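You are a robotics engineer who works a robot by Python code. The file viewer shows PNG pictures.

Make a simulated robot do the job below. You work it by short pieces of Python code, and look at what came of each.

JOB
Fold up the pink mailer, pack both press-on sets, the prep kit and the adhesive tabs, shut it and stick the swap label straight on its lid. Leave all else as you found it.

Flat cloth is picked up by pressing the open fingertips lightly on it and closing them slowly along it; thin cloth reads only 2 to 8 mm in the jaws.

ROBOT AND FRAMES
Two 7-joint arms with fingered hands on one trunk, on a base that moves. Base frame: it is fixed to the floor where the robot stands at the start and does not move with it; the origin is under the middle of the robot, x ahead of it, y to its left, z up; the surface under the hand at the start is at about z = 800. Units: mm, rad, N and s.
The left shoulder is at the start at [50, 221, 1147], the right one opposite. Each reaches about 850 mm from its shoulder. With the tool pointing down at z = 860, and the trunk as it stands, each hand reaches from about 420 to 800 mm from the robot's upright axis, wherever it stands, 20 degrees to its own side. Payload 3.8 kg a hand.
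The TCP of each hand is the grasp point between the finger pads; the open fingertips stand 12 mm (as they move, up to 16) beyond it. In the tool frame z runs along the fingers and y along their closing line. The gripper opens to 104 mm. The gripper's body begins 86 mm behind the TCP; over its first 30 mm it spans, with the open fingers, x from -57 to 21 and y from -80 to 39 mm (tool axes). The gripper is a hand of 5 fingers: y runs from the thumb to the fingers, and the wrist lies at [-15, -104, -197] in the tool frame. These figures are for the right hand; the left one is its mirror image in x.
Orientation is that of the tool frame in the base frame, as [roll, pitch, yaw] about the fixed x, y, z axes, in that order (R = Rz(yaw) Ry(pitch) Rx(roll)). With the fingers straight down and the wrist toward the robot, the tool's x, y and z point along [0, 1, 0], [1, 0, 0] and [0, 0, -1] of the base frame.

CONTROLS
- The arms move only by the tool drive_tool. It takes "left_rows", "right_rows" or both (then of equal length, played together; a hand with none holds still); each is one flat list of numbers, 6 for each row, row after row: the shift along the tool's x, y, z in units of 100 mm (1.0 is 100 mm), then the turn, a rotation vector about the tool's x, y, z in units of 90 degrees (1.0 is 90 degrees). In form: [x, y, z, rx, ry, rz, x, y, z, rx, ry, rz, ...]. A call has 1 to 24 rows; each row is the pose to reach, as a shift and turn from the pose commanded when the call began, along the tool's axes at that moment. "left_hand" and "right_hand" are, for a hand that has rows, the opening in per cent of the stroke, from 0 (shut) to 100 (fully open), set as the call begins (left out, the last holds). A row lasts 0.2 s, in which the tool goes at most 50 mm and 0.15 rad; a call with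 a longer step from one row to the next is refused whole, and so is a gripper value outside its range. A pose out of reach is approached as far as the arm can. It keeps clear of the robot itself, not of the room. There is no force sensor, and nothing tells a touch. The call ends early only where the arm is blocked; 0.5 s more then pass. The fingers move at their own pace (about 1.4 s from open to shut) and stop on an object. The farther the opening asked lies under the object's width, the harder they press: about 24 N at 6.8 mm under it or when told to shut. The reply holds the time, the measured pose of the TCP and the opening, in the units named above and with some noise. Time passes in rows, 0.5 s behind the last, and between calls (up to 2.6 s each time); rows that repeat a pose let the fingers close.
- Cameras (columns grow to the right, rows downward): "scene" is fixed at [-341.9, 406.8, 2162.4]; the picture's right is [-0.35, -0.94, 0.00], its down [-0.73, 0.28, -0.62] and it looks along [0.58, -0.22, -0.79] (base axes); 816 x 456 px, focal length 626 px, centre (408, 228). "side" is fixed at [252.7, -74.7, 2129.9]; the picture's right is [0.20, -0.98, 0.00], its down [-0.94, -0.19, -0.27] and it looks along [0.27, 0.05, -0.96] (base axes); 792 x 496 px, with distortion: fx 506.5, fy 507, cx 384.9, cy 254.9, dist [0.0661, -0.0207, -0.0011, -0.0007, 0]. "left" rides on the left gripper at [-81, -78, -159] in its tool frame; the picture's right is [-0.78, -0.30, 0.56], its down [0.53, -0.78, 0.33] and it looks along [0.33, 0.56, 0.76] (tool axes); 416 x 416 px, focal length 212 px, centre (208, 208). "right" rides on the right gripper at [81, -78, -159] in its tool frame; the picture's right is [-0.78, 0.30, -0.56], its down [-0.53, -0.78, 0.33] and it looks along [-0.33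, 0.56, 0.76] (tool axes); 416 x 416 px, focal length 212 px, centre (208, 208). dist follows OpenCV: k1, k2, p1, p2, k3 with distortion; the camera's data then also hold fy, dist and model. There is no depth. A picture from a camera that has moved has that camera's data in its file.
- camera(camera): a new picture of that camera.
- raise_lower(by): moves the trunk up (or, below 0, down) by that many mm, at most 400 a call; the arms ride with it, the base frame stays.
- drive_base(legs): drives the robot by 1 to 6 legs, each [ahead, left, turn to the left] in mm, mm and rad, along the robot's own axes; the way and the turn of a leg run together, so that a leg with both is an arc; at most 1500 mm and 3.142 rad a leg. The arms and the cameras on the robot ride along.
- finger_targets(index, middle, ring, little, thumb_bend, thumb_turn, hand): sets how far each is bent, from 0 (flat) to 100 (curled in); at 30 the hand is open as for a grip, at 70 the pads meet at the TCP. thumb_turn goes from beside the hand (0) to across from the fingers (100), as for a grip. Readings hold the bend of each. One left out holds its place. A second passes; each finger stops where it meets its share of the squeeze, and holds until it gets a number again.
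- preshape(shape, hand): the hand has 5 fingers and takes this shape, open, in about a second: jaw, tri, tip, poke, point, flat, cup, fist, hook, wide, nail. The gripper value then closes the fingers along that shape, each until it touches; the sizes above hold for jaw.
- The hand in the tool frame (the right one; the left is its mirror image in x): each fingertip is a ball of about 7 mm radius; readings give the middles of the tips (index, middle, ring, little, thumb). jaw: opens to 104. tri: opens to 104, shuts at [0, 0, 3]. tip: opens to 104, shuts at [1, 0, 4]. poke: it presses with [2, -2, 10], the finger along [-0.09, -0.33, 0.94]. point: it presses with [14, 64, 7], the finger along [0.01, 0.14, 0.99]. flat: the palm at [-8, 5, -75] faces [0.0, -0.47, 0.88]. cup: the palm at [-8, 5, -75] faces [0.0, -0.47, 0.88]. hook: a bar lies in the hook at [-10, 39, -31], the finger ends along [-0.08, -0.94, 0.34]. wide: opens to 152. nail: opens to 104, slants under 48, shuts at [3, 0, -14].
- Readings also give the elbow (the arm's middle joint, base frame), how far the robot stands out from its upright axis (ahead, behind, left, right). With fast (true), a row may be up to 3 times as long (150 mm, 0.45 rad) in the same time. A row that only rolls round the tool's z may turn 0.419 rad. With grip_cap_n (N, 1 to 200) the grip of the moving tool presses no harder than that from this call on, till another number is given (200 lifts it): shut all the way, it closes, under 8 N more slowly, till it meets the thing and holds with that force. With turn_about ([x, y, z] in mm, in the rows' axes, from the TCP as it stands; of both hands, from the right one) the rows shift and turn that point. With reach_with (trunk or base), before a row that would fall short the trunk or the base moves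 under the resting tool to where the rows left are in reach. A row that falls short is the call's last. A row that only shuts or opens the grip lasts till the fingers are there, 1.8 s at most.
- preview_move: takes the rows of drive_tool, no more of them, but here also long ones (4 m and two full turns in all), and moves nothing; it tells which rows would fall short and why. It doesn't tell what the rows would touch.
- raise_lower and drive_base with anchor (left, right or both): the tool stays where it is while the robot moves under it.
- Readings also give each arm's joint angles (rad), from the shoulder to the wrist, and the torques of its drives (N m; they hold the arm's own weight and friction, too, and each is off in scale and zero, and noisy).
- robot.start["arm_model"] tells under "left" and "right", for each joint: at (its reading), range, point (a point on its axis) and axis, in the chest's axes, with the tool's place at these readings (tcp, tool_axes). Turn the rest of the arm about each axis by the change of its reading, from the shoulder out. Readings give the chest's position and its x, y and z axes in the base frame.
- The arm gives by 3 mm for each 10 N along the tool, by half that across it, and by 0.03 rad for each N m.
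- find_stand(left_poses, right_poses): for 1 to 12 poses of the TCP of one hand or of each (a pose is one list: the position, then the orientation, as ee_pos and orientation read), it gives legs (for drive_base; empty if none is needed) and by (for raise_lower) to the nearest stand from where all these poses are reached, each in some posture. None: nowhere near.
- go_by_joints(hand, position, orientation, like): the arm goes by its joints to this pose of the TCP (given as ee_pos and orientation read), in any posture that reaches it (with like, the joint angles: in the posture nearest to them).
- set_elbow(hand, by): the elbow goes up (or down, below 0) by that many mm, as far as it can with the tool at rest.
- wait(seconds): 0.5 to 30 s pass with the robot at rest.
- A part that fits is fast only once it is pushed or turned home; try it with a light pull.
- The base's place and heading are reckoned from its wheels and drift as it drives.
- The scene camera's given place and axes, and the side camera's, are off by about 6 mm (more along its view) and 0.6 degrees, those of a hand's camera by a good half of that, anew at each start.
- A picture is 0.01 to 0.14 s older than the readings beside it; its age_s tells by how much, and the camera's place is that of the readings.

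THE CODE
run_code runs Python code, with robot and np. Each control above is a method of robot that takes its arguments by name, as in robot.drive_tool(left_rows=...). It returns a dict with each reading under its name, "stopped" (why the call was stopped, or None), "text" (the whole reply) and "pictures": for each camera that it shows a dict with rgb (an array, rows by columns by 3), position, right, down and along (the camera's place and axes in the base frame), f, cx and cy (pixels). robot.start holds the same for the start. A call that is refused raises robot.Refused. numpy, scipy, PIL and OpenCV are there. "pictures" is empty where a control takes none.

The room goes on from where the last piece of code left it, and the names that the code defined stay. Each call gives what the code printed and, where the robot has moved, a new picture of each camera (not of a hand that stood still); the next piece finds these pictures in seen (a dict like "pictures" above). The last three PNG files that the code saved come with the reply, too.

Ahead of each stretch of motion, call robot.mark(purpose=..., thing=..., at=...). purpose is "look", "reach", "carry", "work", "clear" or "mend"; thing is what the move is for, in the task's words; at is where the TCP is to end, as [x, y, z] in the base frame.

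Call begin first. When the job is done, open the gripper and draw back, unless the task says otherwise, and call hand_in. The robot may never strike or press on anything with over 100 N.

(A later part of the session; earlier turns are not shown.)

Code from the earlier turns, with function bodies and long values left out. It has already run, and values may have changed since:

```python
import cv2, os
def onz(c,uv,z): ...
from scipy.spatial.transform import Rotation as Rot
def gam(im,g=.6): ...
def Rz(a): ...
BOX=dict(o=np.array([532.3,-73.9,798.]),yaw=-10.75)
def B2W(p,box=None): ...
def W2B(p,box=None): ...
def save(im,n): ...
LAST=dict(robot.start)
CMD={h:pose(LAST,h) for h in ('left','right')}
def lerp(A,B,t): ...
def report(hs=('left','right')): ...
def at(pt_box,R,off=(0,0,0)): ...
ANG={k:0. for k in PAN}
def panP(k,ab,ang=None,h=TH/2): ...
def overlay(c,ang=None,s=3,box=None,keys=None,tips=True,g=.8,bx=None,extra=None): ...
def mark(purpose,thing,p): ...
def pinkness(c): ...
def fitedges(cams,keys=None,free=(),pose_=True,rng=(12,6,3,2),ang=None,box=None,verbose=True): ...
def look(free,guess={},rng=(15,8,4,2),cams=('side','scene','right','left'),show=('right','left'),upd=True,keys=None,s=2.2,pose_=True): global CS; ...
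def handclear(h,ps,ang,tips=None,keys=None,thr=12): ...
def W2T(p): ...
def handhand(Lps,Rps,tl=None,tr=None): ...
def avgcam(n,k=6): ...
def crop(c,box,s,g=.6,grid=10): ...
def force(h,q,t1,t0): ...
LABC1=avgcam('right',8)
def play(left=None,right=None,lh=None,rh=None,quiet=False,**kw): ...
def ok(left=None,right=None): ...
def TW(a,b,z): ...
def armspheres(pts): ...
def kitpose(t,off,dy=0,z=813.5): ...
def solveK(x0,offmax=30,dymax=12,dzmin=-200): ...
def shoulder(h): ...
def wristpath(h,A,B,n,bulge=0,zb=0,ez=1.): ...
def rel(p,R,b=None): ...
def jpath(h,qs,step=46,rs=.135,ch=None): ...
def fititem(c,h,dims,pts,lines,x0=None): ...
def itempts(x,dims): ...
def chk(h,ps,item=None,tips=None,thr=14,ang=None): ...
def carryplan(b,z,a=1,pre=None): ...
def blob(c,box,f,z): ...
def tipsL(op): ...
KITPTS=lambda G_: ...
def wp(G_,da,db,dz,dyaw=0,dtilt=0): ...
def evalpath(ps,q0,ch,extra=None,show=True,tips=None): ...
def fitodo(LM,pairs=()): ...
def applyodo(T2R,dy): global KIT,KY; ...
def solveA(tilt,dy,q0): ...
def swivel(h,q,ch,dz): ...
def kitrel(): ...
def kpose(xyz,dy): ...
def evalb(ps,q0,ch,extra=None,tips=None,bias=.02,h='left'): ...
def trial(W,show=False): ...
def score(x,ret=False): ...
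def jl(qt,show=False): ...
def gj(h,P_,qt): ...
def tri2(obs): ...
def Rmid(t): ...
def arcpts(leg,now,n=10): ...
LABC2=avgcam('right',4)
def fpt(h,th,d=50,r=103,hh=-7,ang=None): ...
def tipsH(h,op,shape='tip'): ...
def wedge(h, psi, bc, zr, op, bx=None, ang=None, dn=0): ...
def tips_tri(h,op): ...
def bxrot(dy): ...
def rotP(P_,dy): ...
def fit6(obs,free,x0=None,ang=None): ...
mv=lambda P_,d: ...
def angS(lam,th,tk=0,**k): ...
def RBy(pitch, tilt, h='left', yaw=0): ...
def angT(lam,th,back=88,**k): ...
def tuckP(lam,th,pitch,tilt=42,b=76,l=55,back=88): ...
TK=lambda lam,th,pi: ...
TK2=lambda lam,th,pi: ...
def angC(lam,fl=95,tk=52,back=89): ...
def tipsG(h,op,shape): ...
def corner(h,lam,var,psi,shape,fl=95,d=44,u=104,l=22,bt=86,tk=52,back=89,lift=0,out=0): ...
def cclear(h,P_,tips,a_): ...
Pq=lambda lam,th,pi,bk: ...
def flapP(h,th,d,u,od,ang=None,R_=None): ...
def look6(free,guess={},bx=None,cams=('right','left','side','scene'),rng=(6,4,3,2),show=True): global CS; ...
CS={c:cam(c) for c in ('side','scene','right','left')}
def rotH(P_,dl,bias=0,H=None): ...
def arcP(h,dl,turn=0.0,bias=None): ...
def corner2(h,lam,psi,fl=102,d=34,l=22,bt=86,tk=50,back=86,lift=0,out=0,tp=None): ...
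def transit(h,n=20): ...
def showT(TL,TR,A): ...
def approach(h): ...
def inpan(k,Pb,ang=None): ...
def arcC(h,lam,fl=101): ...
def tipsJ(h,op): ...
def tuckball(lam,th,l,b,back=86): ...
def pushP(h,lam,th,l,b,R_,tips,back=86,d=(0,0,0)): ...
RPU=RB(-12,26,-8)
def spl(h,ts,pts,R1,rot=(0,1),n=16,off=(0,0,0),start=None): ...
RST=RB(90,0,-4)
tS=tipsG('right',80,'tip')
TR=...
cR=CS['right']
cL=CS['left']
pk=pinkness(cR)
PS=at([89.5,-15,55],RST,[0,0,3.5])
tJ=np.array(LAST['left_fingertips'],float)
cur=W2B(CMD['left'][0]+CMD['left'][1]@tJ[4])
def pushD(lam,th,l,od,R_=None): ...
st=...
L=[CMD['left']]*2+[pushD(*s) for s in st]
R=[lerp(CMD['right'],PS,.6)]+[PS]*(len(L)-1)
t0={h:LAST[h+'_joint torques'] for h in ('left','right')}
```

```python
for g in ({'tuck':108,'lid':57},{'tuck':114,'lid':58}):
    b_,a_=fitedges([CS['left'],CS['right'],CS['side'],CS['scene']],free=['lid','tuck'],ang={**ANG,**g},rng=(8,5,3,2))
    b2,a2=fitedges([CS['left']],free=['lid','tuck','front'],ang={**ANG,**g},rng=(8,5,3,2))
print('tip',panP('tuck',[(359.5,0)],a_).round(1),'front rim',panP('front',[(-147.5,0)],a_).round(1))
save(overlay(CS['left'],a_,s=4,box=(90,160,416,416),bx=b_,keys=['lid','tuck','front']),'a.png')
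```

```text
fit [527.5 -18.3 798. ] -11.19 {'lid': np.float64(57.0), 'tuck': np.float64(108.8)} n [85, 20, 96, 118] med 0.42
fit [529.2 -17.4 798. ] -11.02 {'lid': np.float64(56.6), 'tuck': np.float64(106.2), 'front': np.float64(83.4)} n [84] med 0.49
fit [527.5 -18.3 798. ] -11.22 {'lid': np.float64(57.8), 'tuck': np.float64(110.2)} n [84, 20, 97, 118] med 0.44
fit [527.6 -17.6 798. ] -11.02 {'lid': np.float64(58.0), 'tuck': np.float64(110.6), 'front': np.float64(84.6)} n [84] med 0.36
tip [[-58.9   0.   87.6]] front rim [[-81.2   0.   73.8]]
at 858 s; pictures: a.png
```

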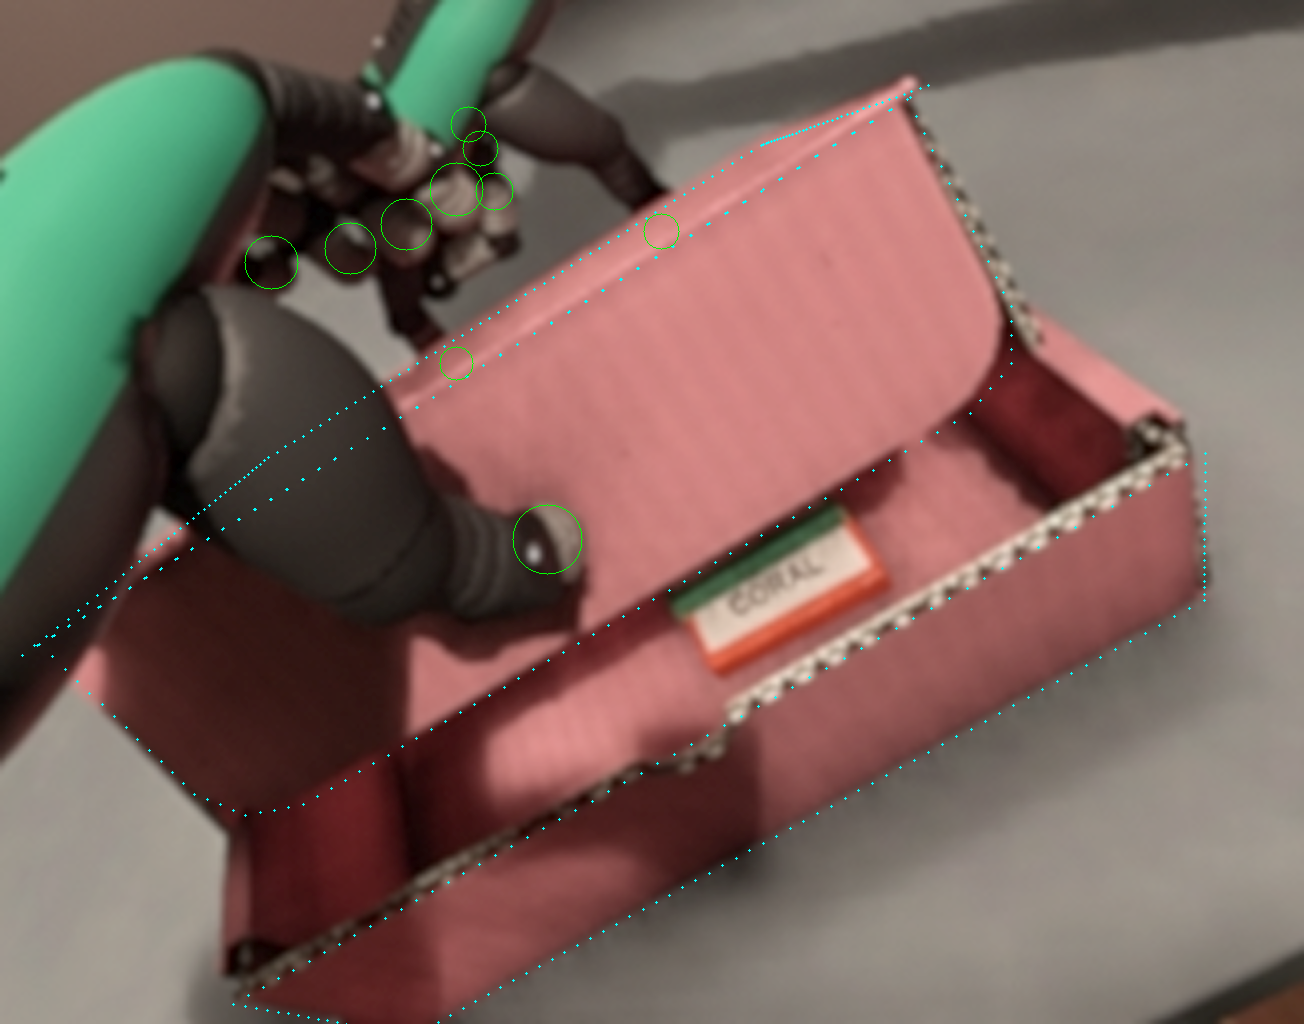

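```python
BOX.update(b_); ANG.update(a_)
HG=np.array([76.7,0,73.]); cur=W2B(CMD['left'][0]+CMD['left'][1]@tJ[4]); print(cur)
def Rp(dp,R_=RPU): return Rot.from_rotvec(Rz(BOX['yaw'])@np.array([0,1,0])*np.radians(dp)).as_matrix()@R_
L=[at(rotH(cur,16*t,-2.5*t)+[0,0,1.5*t],Rp(9*t),tJ[4]) for t in (.2,.4,.6,.8,1)]
for t,p in zip((.2,.4,.6,.8,1),L): print(W2B(p[0]+tJ[[0,1,2,4]]@p[1].T).round(0).tolist(),handclear('left',p,{**ANG,'lid':ANG['lid']+16*t,'tuck':107},tips=tJ,keys=['lid','front'],thr=15),handhand([p],[CMD['right']],tJ,tS))
ok(L); mark('work','pink mailer lid',L[-1])
r=play(L,quiet=True); report(('left',))
nb,na=look(['lid','tuck'],guess={'tuck':106,'lid':73},upd=False)
```

```text
[-58.70245901   1.07933688 121.00847405]
[[13.0, -16.0, 149.0], [18.0, 1.0, 145.0], [20.0, 17.0, 147.0], [-62.0, 1.0, 114.0]] {} 34
[[12.0, -16.0, 139.0], [16.0, 1.0, 135.0], [19.0, 17.0, 137.0], [-64.0, 1.0, 106.0]] {'lid': (13.3, 39)} 35
[[11.0, -16.0, 129.0], [15.0, 1.0, 125.0], [18.0, 17.0, 127.0], [-66.0, 1.0, 99.0]] {'lid': (11.7, 39)} 35
[[10.0, -16.0, 119.0], [14.0, 1.0, 115.0], [17.0, 17.0, 116.0], [-68.0, 1.0, 91.0]] {'lid': (6.7, 23), 'front': (12.9, 38)} 37
[[10.0, -16.0, 109.0], [14.0, 1.0, 104.0], [16.0, 17.0, 106.0], [-69.0, 1.0, 83.0]] {'lid': (0.8, 23), 'front': (6.4, 38)} 39
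every row is in reach
["left joints allow a turn about the tool's z of: [0.698, -2.094]"]
left box [-29.8  -4.7 102. ] err(box ax) [-0.  -0.9  3.6] rot [ 0.1 -0.6 -0. ] open 72.9 q [ 1.18  0.84 -1.31  2.16  0.45 -0.98  1.17] tq [10.0, 1.9, 3.52, 1.99, -0.16, -0.12, 0.21]
   tips box [[9.4, -16.9, 112.6], [16.1, -1.0, 109.9], [16.2, 15.6, 110.2], [11.9, 33.6, 118.3], [-70.2, 0.1, 85.7]] bend [43.0, 41.0, 43.0, 46.0, 42.0, 99.0]
fit [526.2 -20.4 798. ] -10.84 {'lid': np.float64(71.5), 'tuck': np.float64(105.9)} n [93, 133, 12, 53] med 0.47
at 860 s; pictures: scene, left, side, a.png
```

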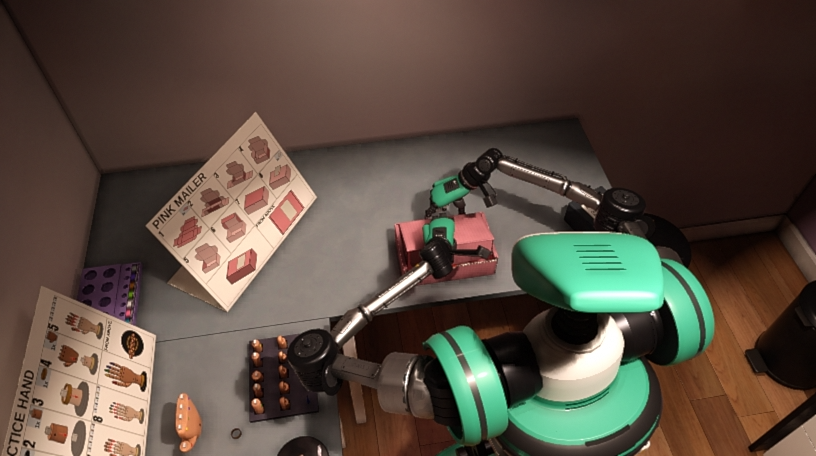

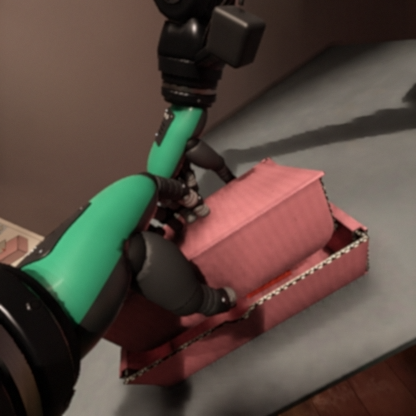

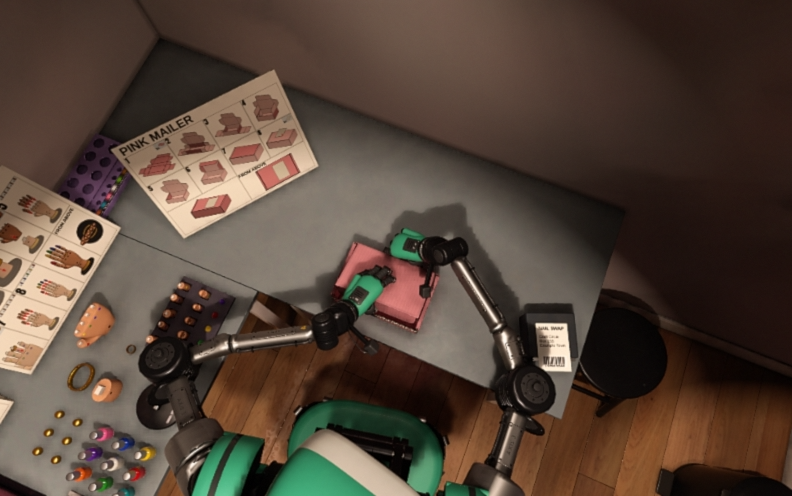

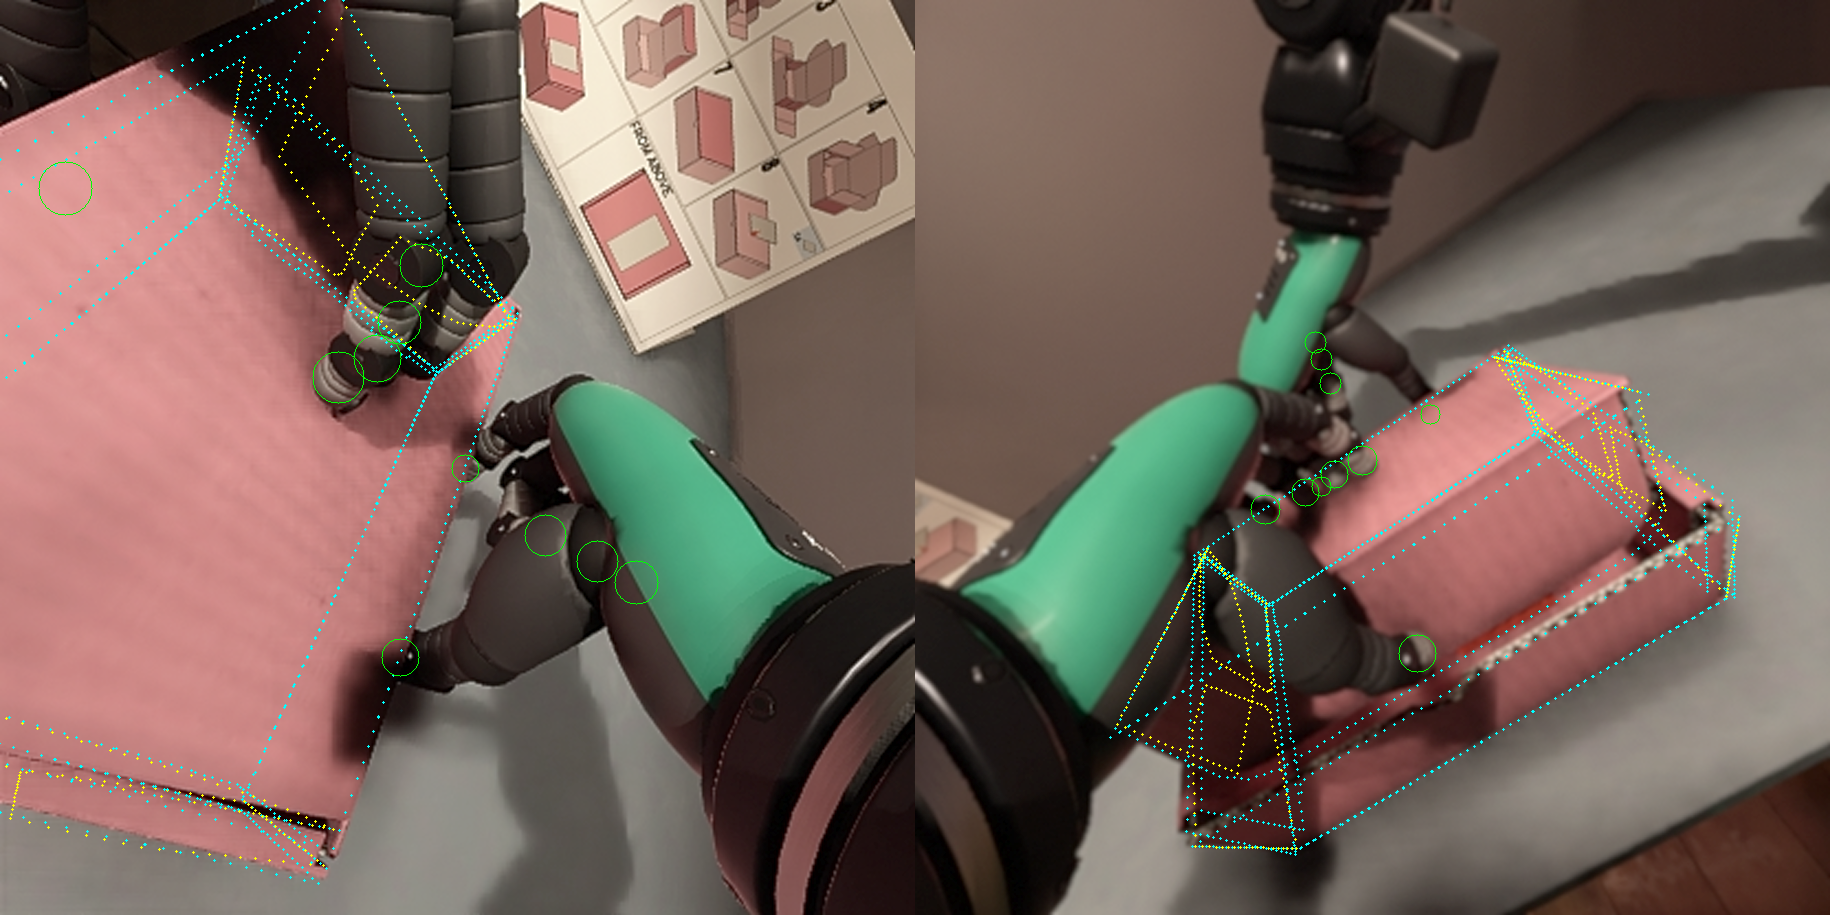

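```python
for g in ({'tuck':106,'lid':68},{'tuck':104,'lid':66}):
    b_,a_=fitedges([CS['left'],CS['right'],CS['side'],CS['scene']],free=['lid','tuck'],ang={**ANG,**g},rng=(6,4,3,2))
    b2,a2=fitedges([CS['left']],free=['lid','tuck','front'],ang={**ANG,**g},rng=(6,4,3,2))
print('tip',panP('tuck',[(359.5,0)],a_).round(1),'front rim',panP('front',[(-147.5,0)],a_).round(1))
print(force('left',LAST['left_joint angles'],LAST['left_joint torques'],t0['left']))
save(overlay(CS['left'],a_,s=4,box=(90,140,400,400),bx=b_,keys=['lid','tuck','front'],g=.65),'a.png')
save(crop(CS['right'],(0,300,200,416),8,g=.7,grid=20),'b.png')
```

```text
fit [526.6 -18.6 798. ] -11.25 {'lid': np.float64(68.3), 'tuck': np.float64(106.7)} n [51, 14, 96, 128] med 0.43
fit [533.5 -21.8 798. ] -11.06 {'lid': np.float64(70.0), 'tuck': np.float64(102.1), 'front': np.float64(78.8)} n [64] med 0.42
fit [526.5 -18.6 798. ] -11.23 {'lid': np.float64(68.4), 'tuck': np.float64(106.8)} n [51, 13, 97, 129] med 0.44
fit [533.5 -21.5 798. ] -11.07 {'lid': np.float64(70.0), 'tuck': np.float64(97.4), 'front': np.float64(78.9)} n [66] med 0.43
tip [[-63.2   0.   62.7]] front rim [[-81.2   0.   73.8]]
(array([-1.1,  0.3, -2.4]), array([ 1.2, -1.2,  0.3, -0.4,  0.4, -0.3,  0. ]))
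at 860 s; pictures: a.png, b.png
```

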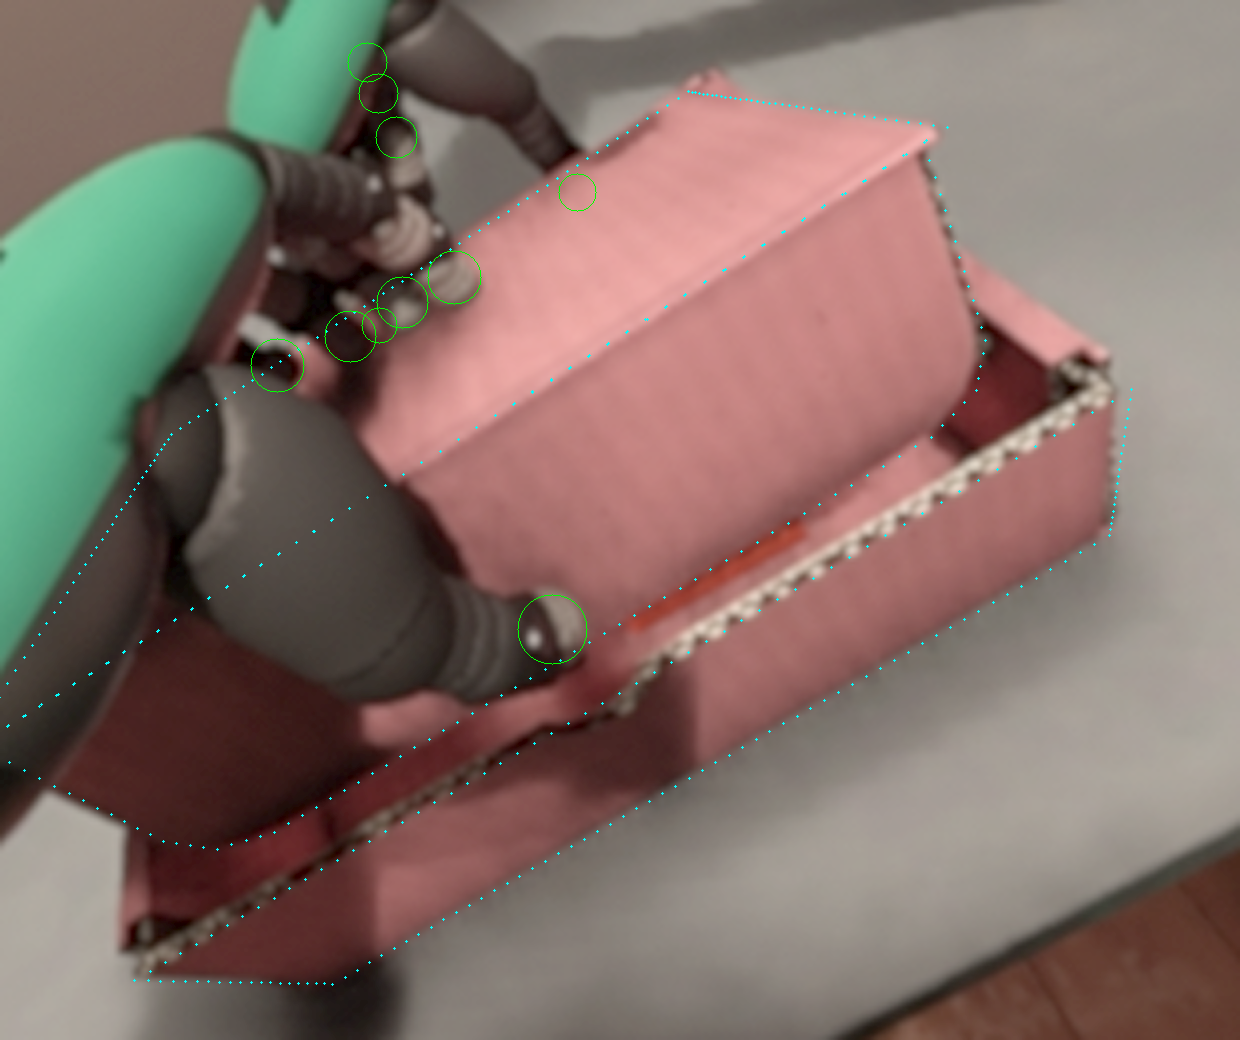

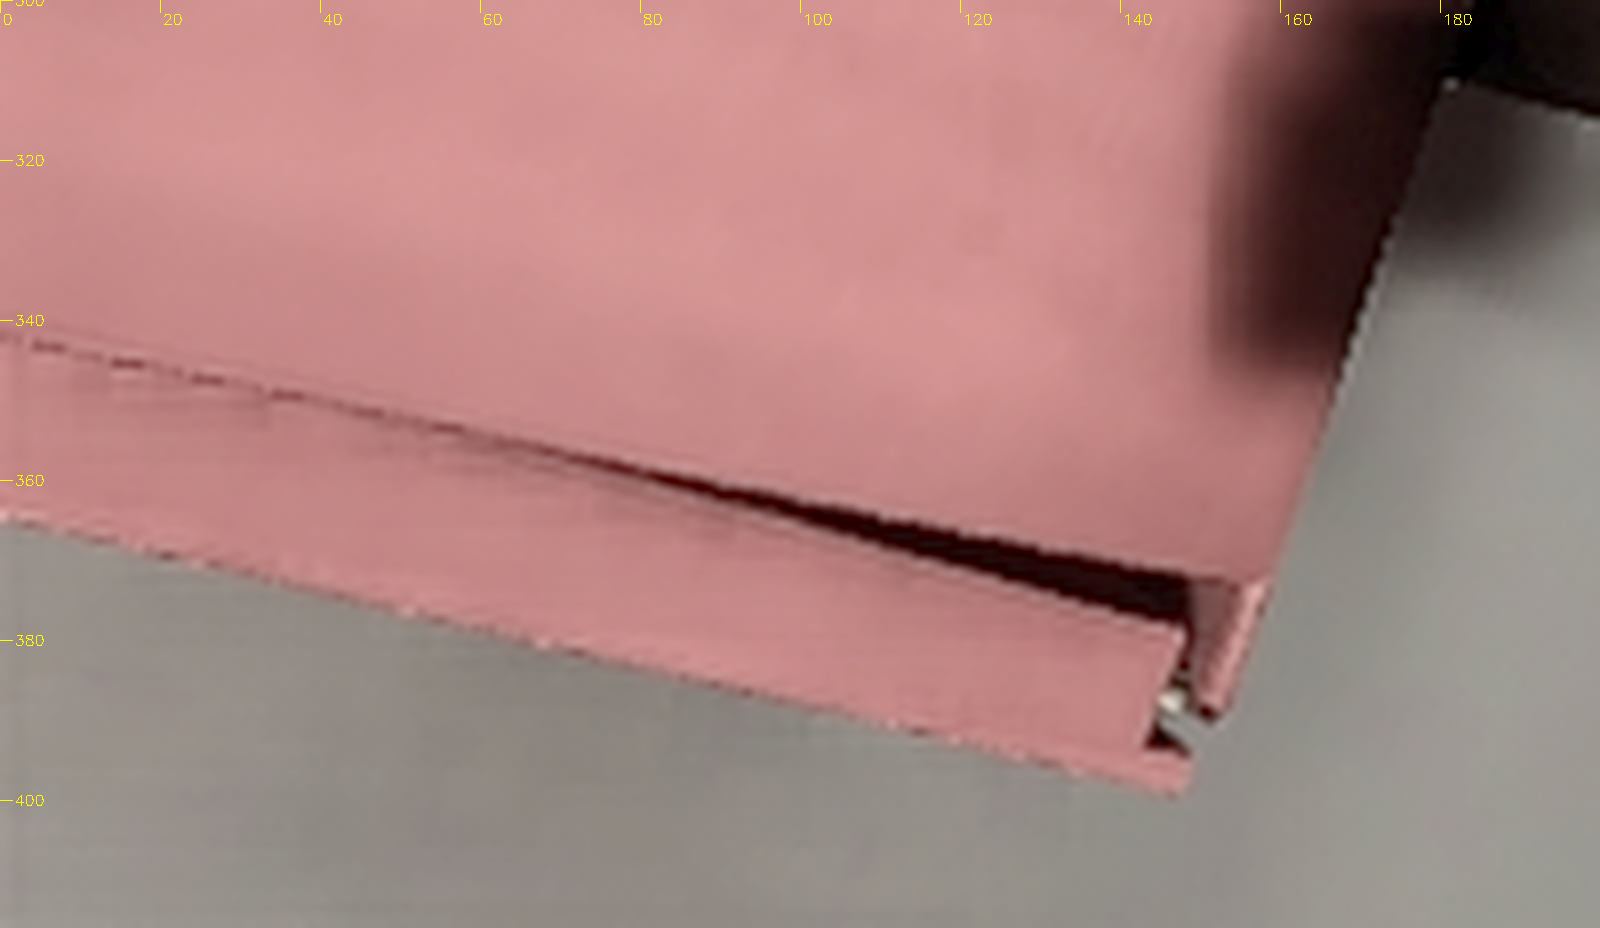

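```python
BOX.update(b_); ANG.update(a_)
tM=np.array([11.2,42.4,4.5]); print(W2B(CMD['left'][0]+CMD['left'][1]@tM))
st=[((3,1,104),10.5),((-9,1,103.5),12),((-20,1,101),13),((-25,1,95),13),((-27,1,88),13),((-28,1,81),13),((-28,1,76),13)]
L=[at(p,Rp(d),tM) for p,d in st]
for p in L: print(W2B(p[0]+tJ[[0,1,2,4]]@p[1].T).round(0).tolist(),handclear('left',p,ANG,tips=tJ,keys=['front'],thr=15),handhand([p],[CMD['right']],tJ,tS))
ok(L); mark('work','pink mailer lid',L[-1])
r=play(L,quiet=True); report(('left',)); print(force('left',LAST['left_joint angles'],LAST['left_joint torques'],t0['left']))
nb,na=look(['lid'],guess={'tuck':92,'lid':90},upd=False,keys=['base','front','back','lid','outL','outR','spL','spR'])
```

```text
[ 14.53419971   1.12176508 104.4777942 ]
[[-1.0, -15.0, 108.0], [3.0, 1.0, 104.0], [6.0, 17.0, 105.0], [-80.0, 1.0, 85.0]] {'front': (2.4, 38)} 50
[[-13.0, -15.0, 108.0], [-9.0, 1.0, 104.0], [-6.0, 17.0, 105.0], [-93.0, 1.0, 87.0]] {'front': (8.5, 38)} 61
[[-24.0, -15.0, 105.0], [-20.0, 1.0, 101.0], [-17.0, 17.0, 102.0], [-104.0, 1.0, 86.0]] {} 72
[[-29.0, -15.0, 99.0], [-25.0, 1.0, 95.0], [-22.0, 17.0, 96.0], [-109.0, 1.0, 80.0]] {} 78
[[-31.0, -15.0, 92.0], [-27.0, 1.0, 88.0], [-24.0, 17.0, 89.0], [-111.0, 1.0, 73.0]] {} 82
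[[-32.0, -15.0, 85.0], [-28.0, 1.0, 81.0], [-25.0, 17.0, 82.0], [-112.0, 1.0, 66.0]] {} 84
[[-32.0, -15.0, 80.0], [-28.0, 1.0, 76.0], [-25.0, 17.0, 77.0], [-112.0, 1.0, 61.0]] {} 86
every row is in reach
["left joints allow a turn about the tool's z of: [0.698, -1.92]"]
left box [-71.8  -5.5  78.8] err(box ax) [-0.  -2.1  5.9] rot [ 0.2 -1.2 -0.1] open 71.2 q [ 1.14  0.9  -1.35  2.26  0.42 -1.01  1.22] tq [5.85, 4.7, 0.65, 2.37, 0.42, -0.72, 0.38]
   tips box [[-32.7, -17.7, 86.7], [-27.2, -1.7, 83.8], [-25.4, 14.8, 84.3], [-26.3, 31.9, 93.9], [-113.9, -0.4, 65.0]] bend [44.0, 42.0, 43.0, 44.0, 42.0, 99.0]
(array([-6.2,  2.5, -6. ]), array([-0.3,  0.4,  0.2, -0. ,  0.1, -0. ,  0.4]))
fit [533.  -27.6 798. ] -15.09 {'lid': np.float64(96.8)} n [12, 5, 2, 3] med 0.28
at 862 s; pictures: scene, left, side, a.png
```

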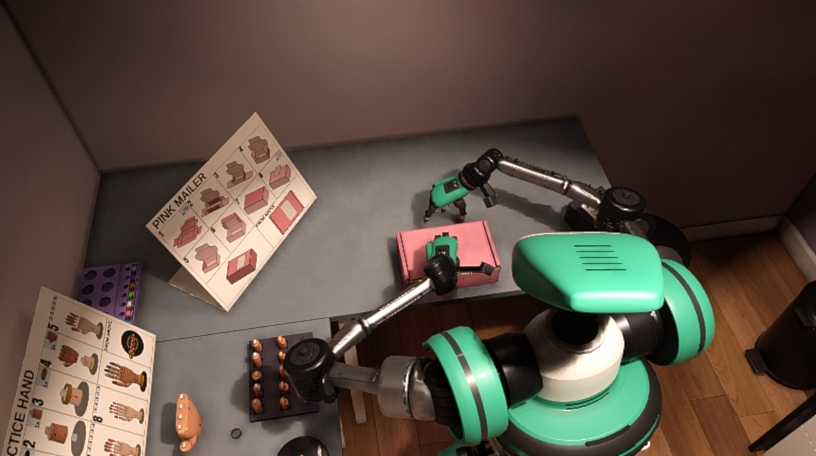

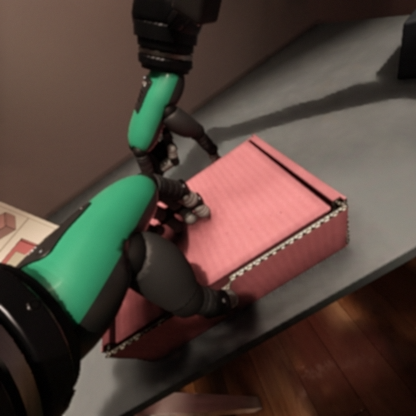

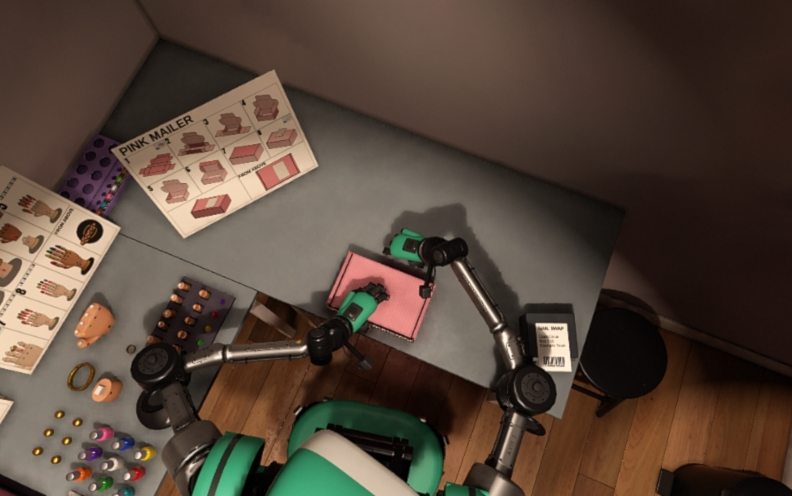

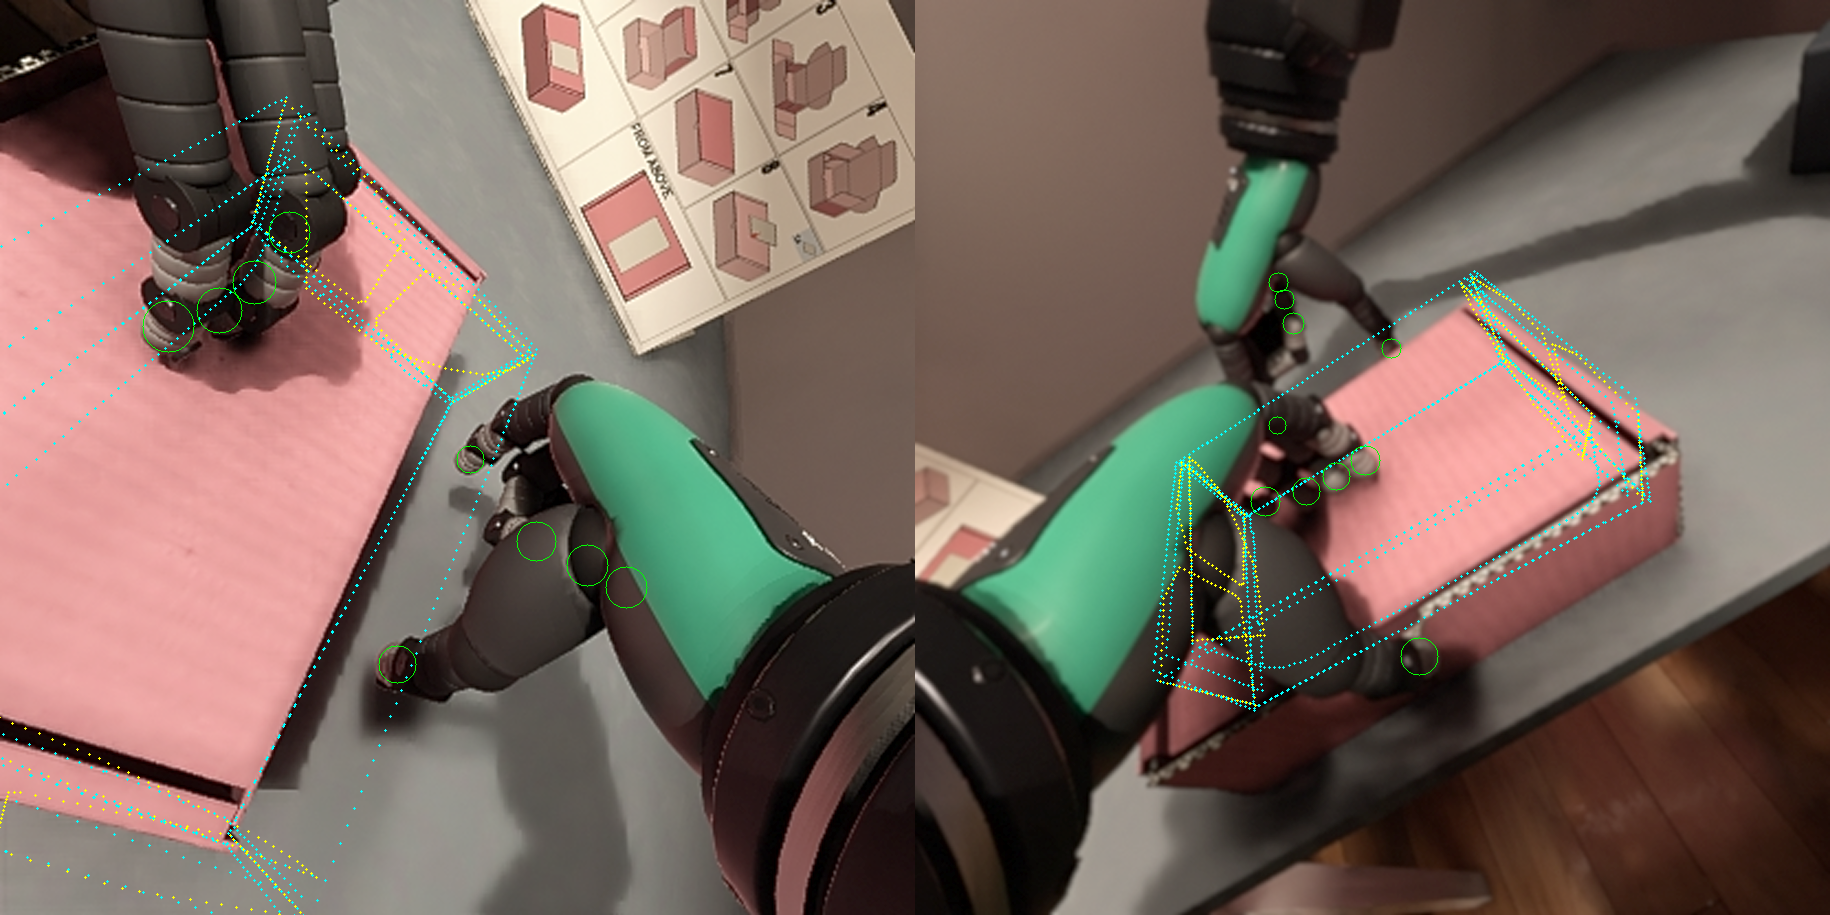

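```python
bg=dict(o=B2W([-25,0,0]),yaw=-10.5)
CLOSED={**ANG,'lid':91.5,'tuck':88,'back':88,'flL':89,'flR':89}
pts={'R_backright':('right',(232/2.2,848/2.2)),'R_backleft':('right',(485/2.2,276/2.2)),'L_backright':('left',((1473-915)/2.2,298/2.2)),'L_frontright':('left',((1679-915)/2.2,437/2.2)),'L_frontleft':('left',((1143-915)/2.2,778/2.2))}
for k,(c,uv) in pts.items(): print(k,W2B(onz(CS[c],uv,798+75)).round(1))
b_,a_=fitedges(list(CS.values()),free=[],ang=CLOSED,box=bg,rng=(10,6,3,2))
save(np.hstack([overlay(CS[c],a_,s=2.2,bx=b_) for c in ('right','left')]),'a.png')
print(W2T(B2W([[-76,-118,0],[-76,118,0]],b_)).round(0))
```

```text
R_backright [  49.6 -118.    75. ]
R_backleft [ 47.5 119.2  75. ]
L_backright [  49.6 -115.7   75. ]
L_frontright [ -99.8 -117.6   75. ]
L_frontleft [-103.3  116.7   75. ]
fit [500.7 -15.  798. ] -10.8 {} n [101, 132, 24, 51] med 0.47
[[-118.  -66.    0.]
 [-118.  170.    0.]]
at 862 s; pictures: a.png
```

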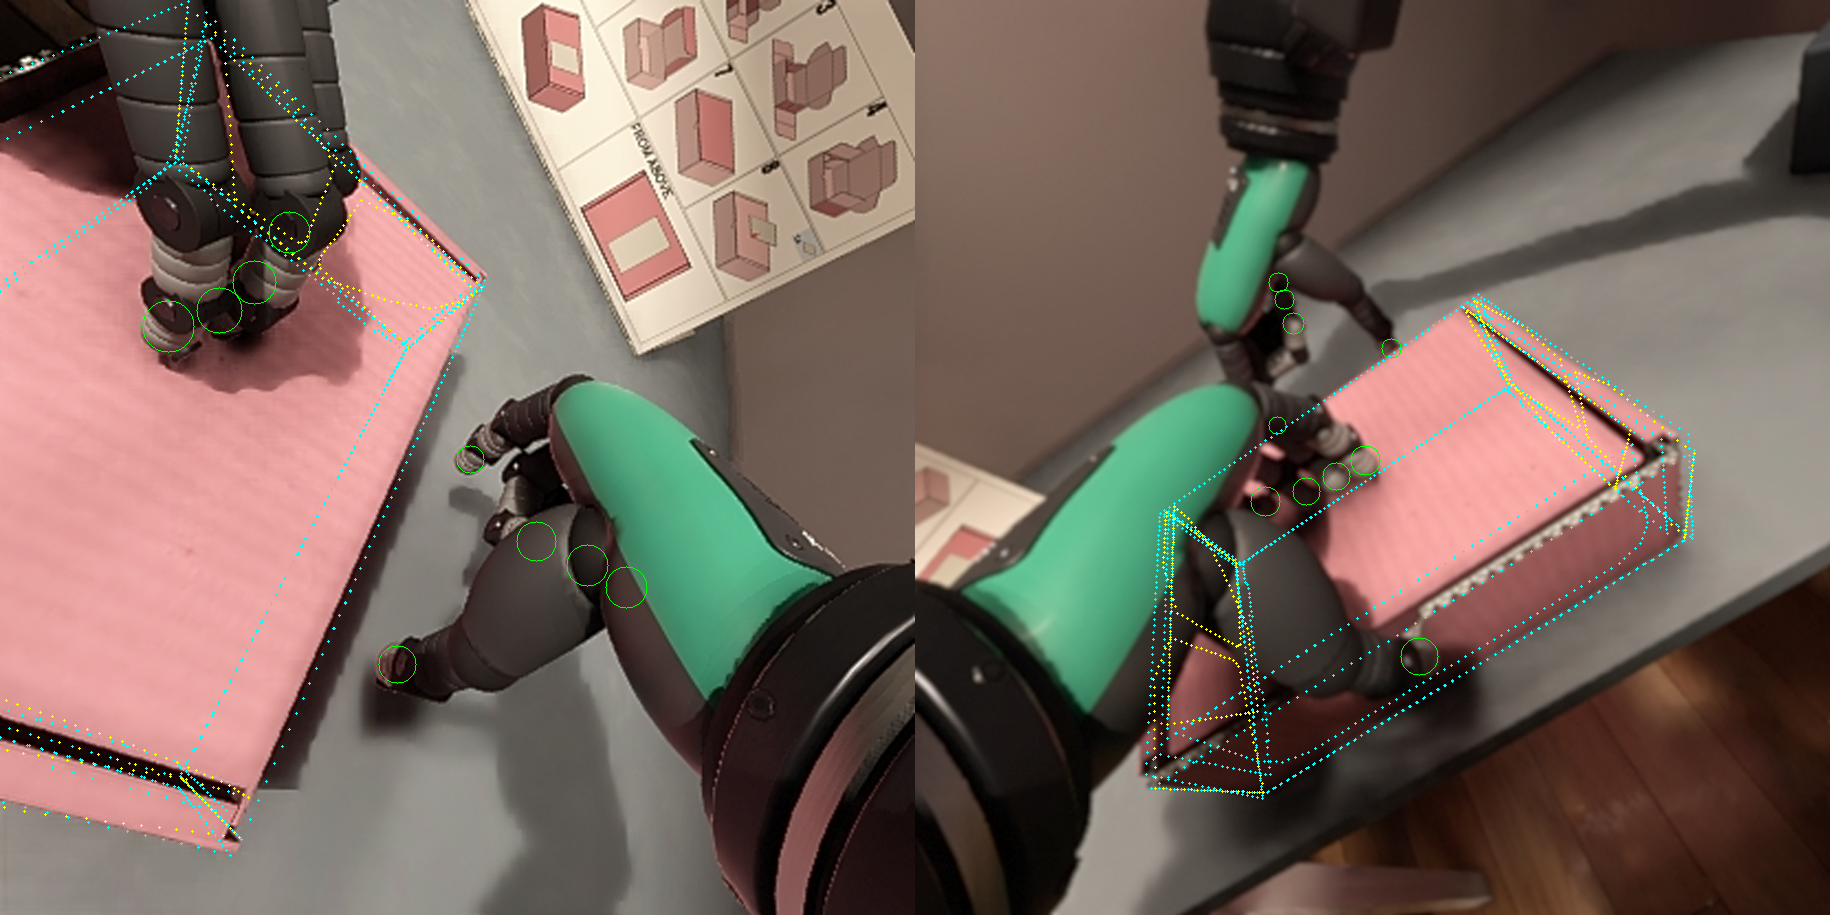

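```python
BOX.update(b_); ANG.update(a_)
cL=avgcam('left',4); cR=avgcam('right',4)
save(crop(cL,(220,120,370,300),7,g=.75,grid=10),'a.png')
save(crop(cL,(90,280,240,380),8,g=.55,grid=10),'b.png')
```

```text
at 862 s; pictures: a.png, b.png
```

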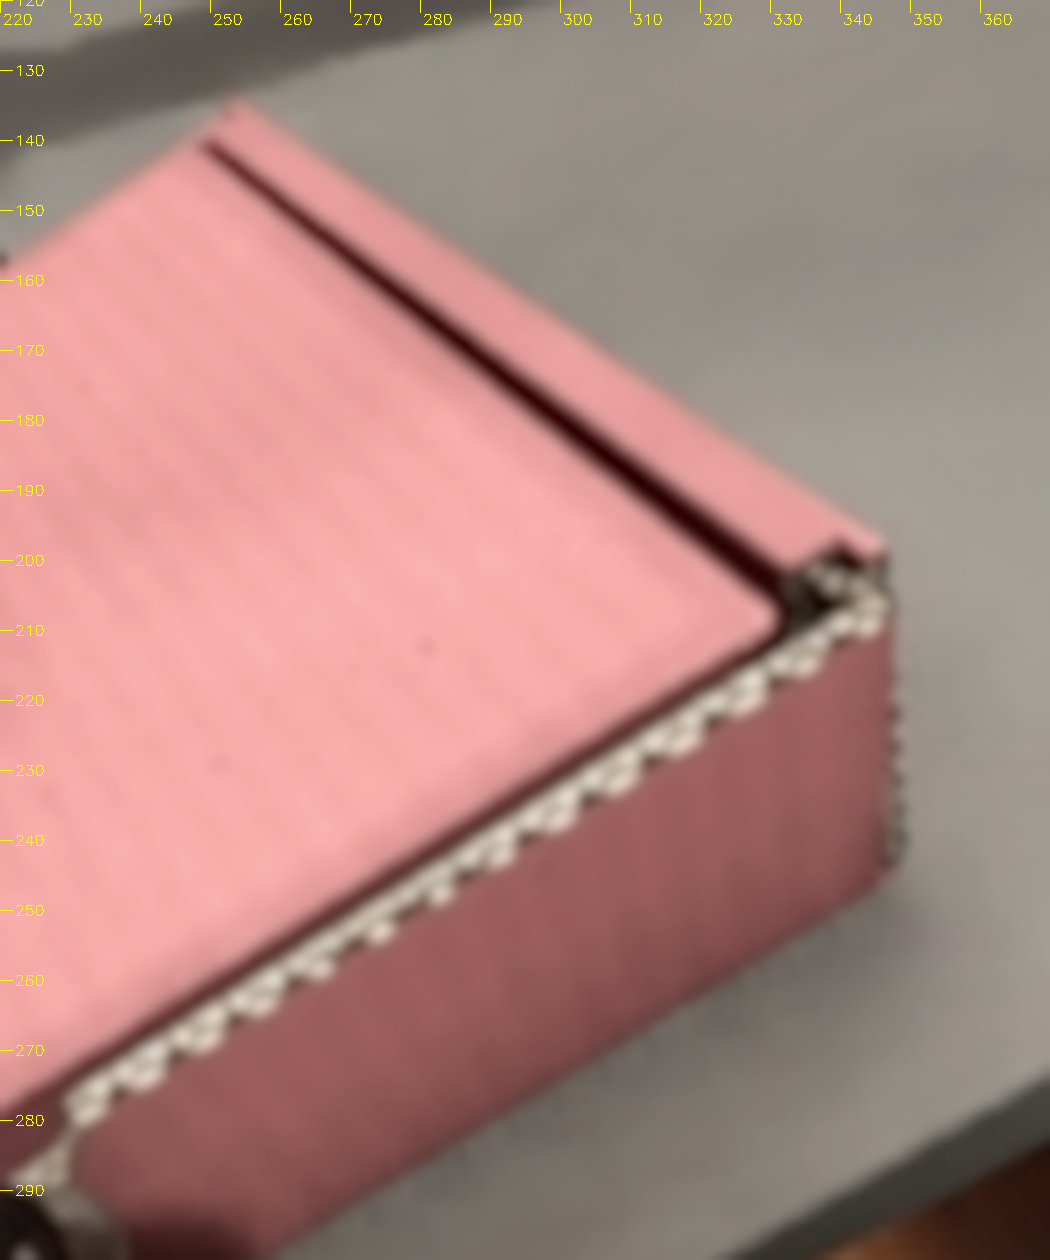

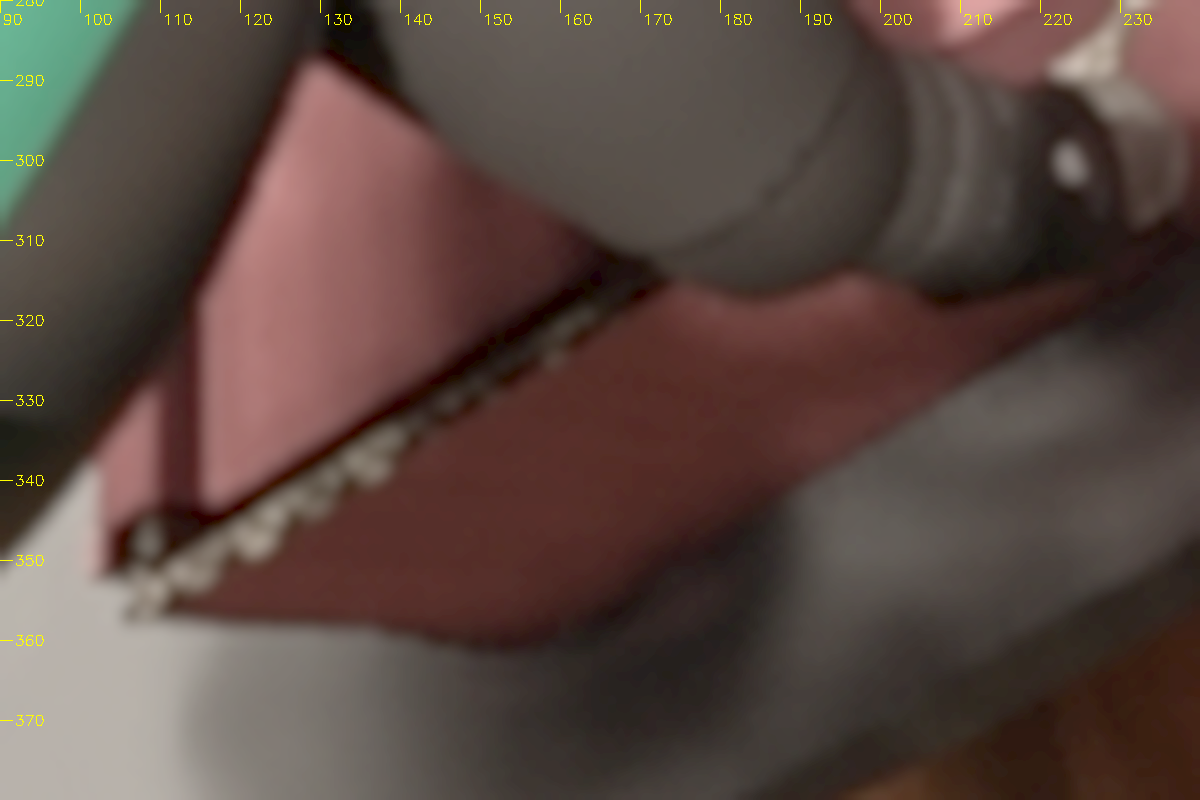

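```python
print(type(LABC1),LABC1['position'].round(0),LABC2['position'].round(0))
save(np.hstack([gam(cv2.resize(c['rgb'],None,fx=2.3,fy=2.3,interpolation=cv2.INTER_CUBIC),.6) for c in (LABC1,LABC2)]),'a.png')
save(crop(cR,(215,0,345,165),7,g=.9,grid=20),'b.png')
cs=avgcam('side',4); save(crop(cs,(505,290,595,385),11,g=.6,grid=10),'c.png')
```

```text
<class 'dict'> [ 395. -548. 1083.] [ 203. -456. 1197.]
at 862 s; pictures: a.png, b.png, c.png
```

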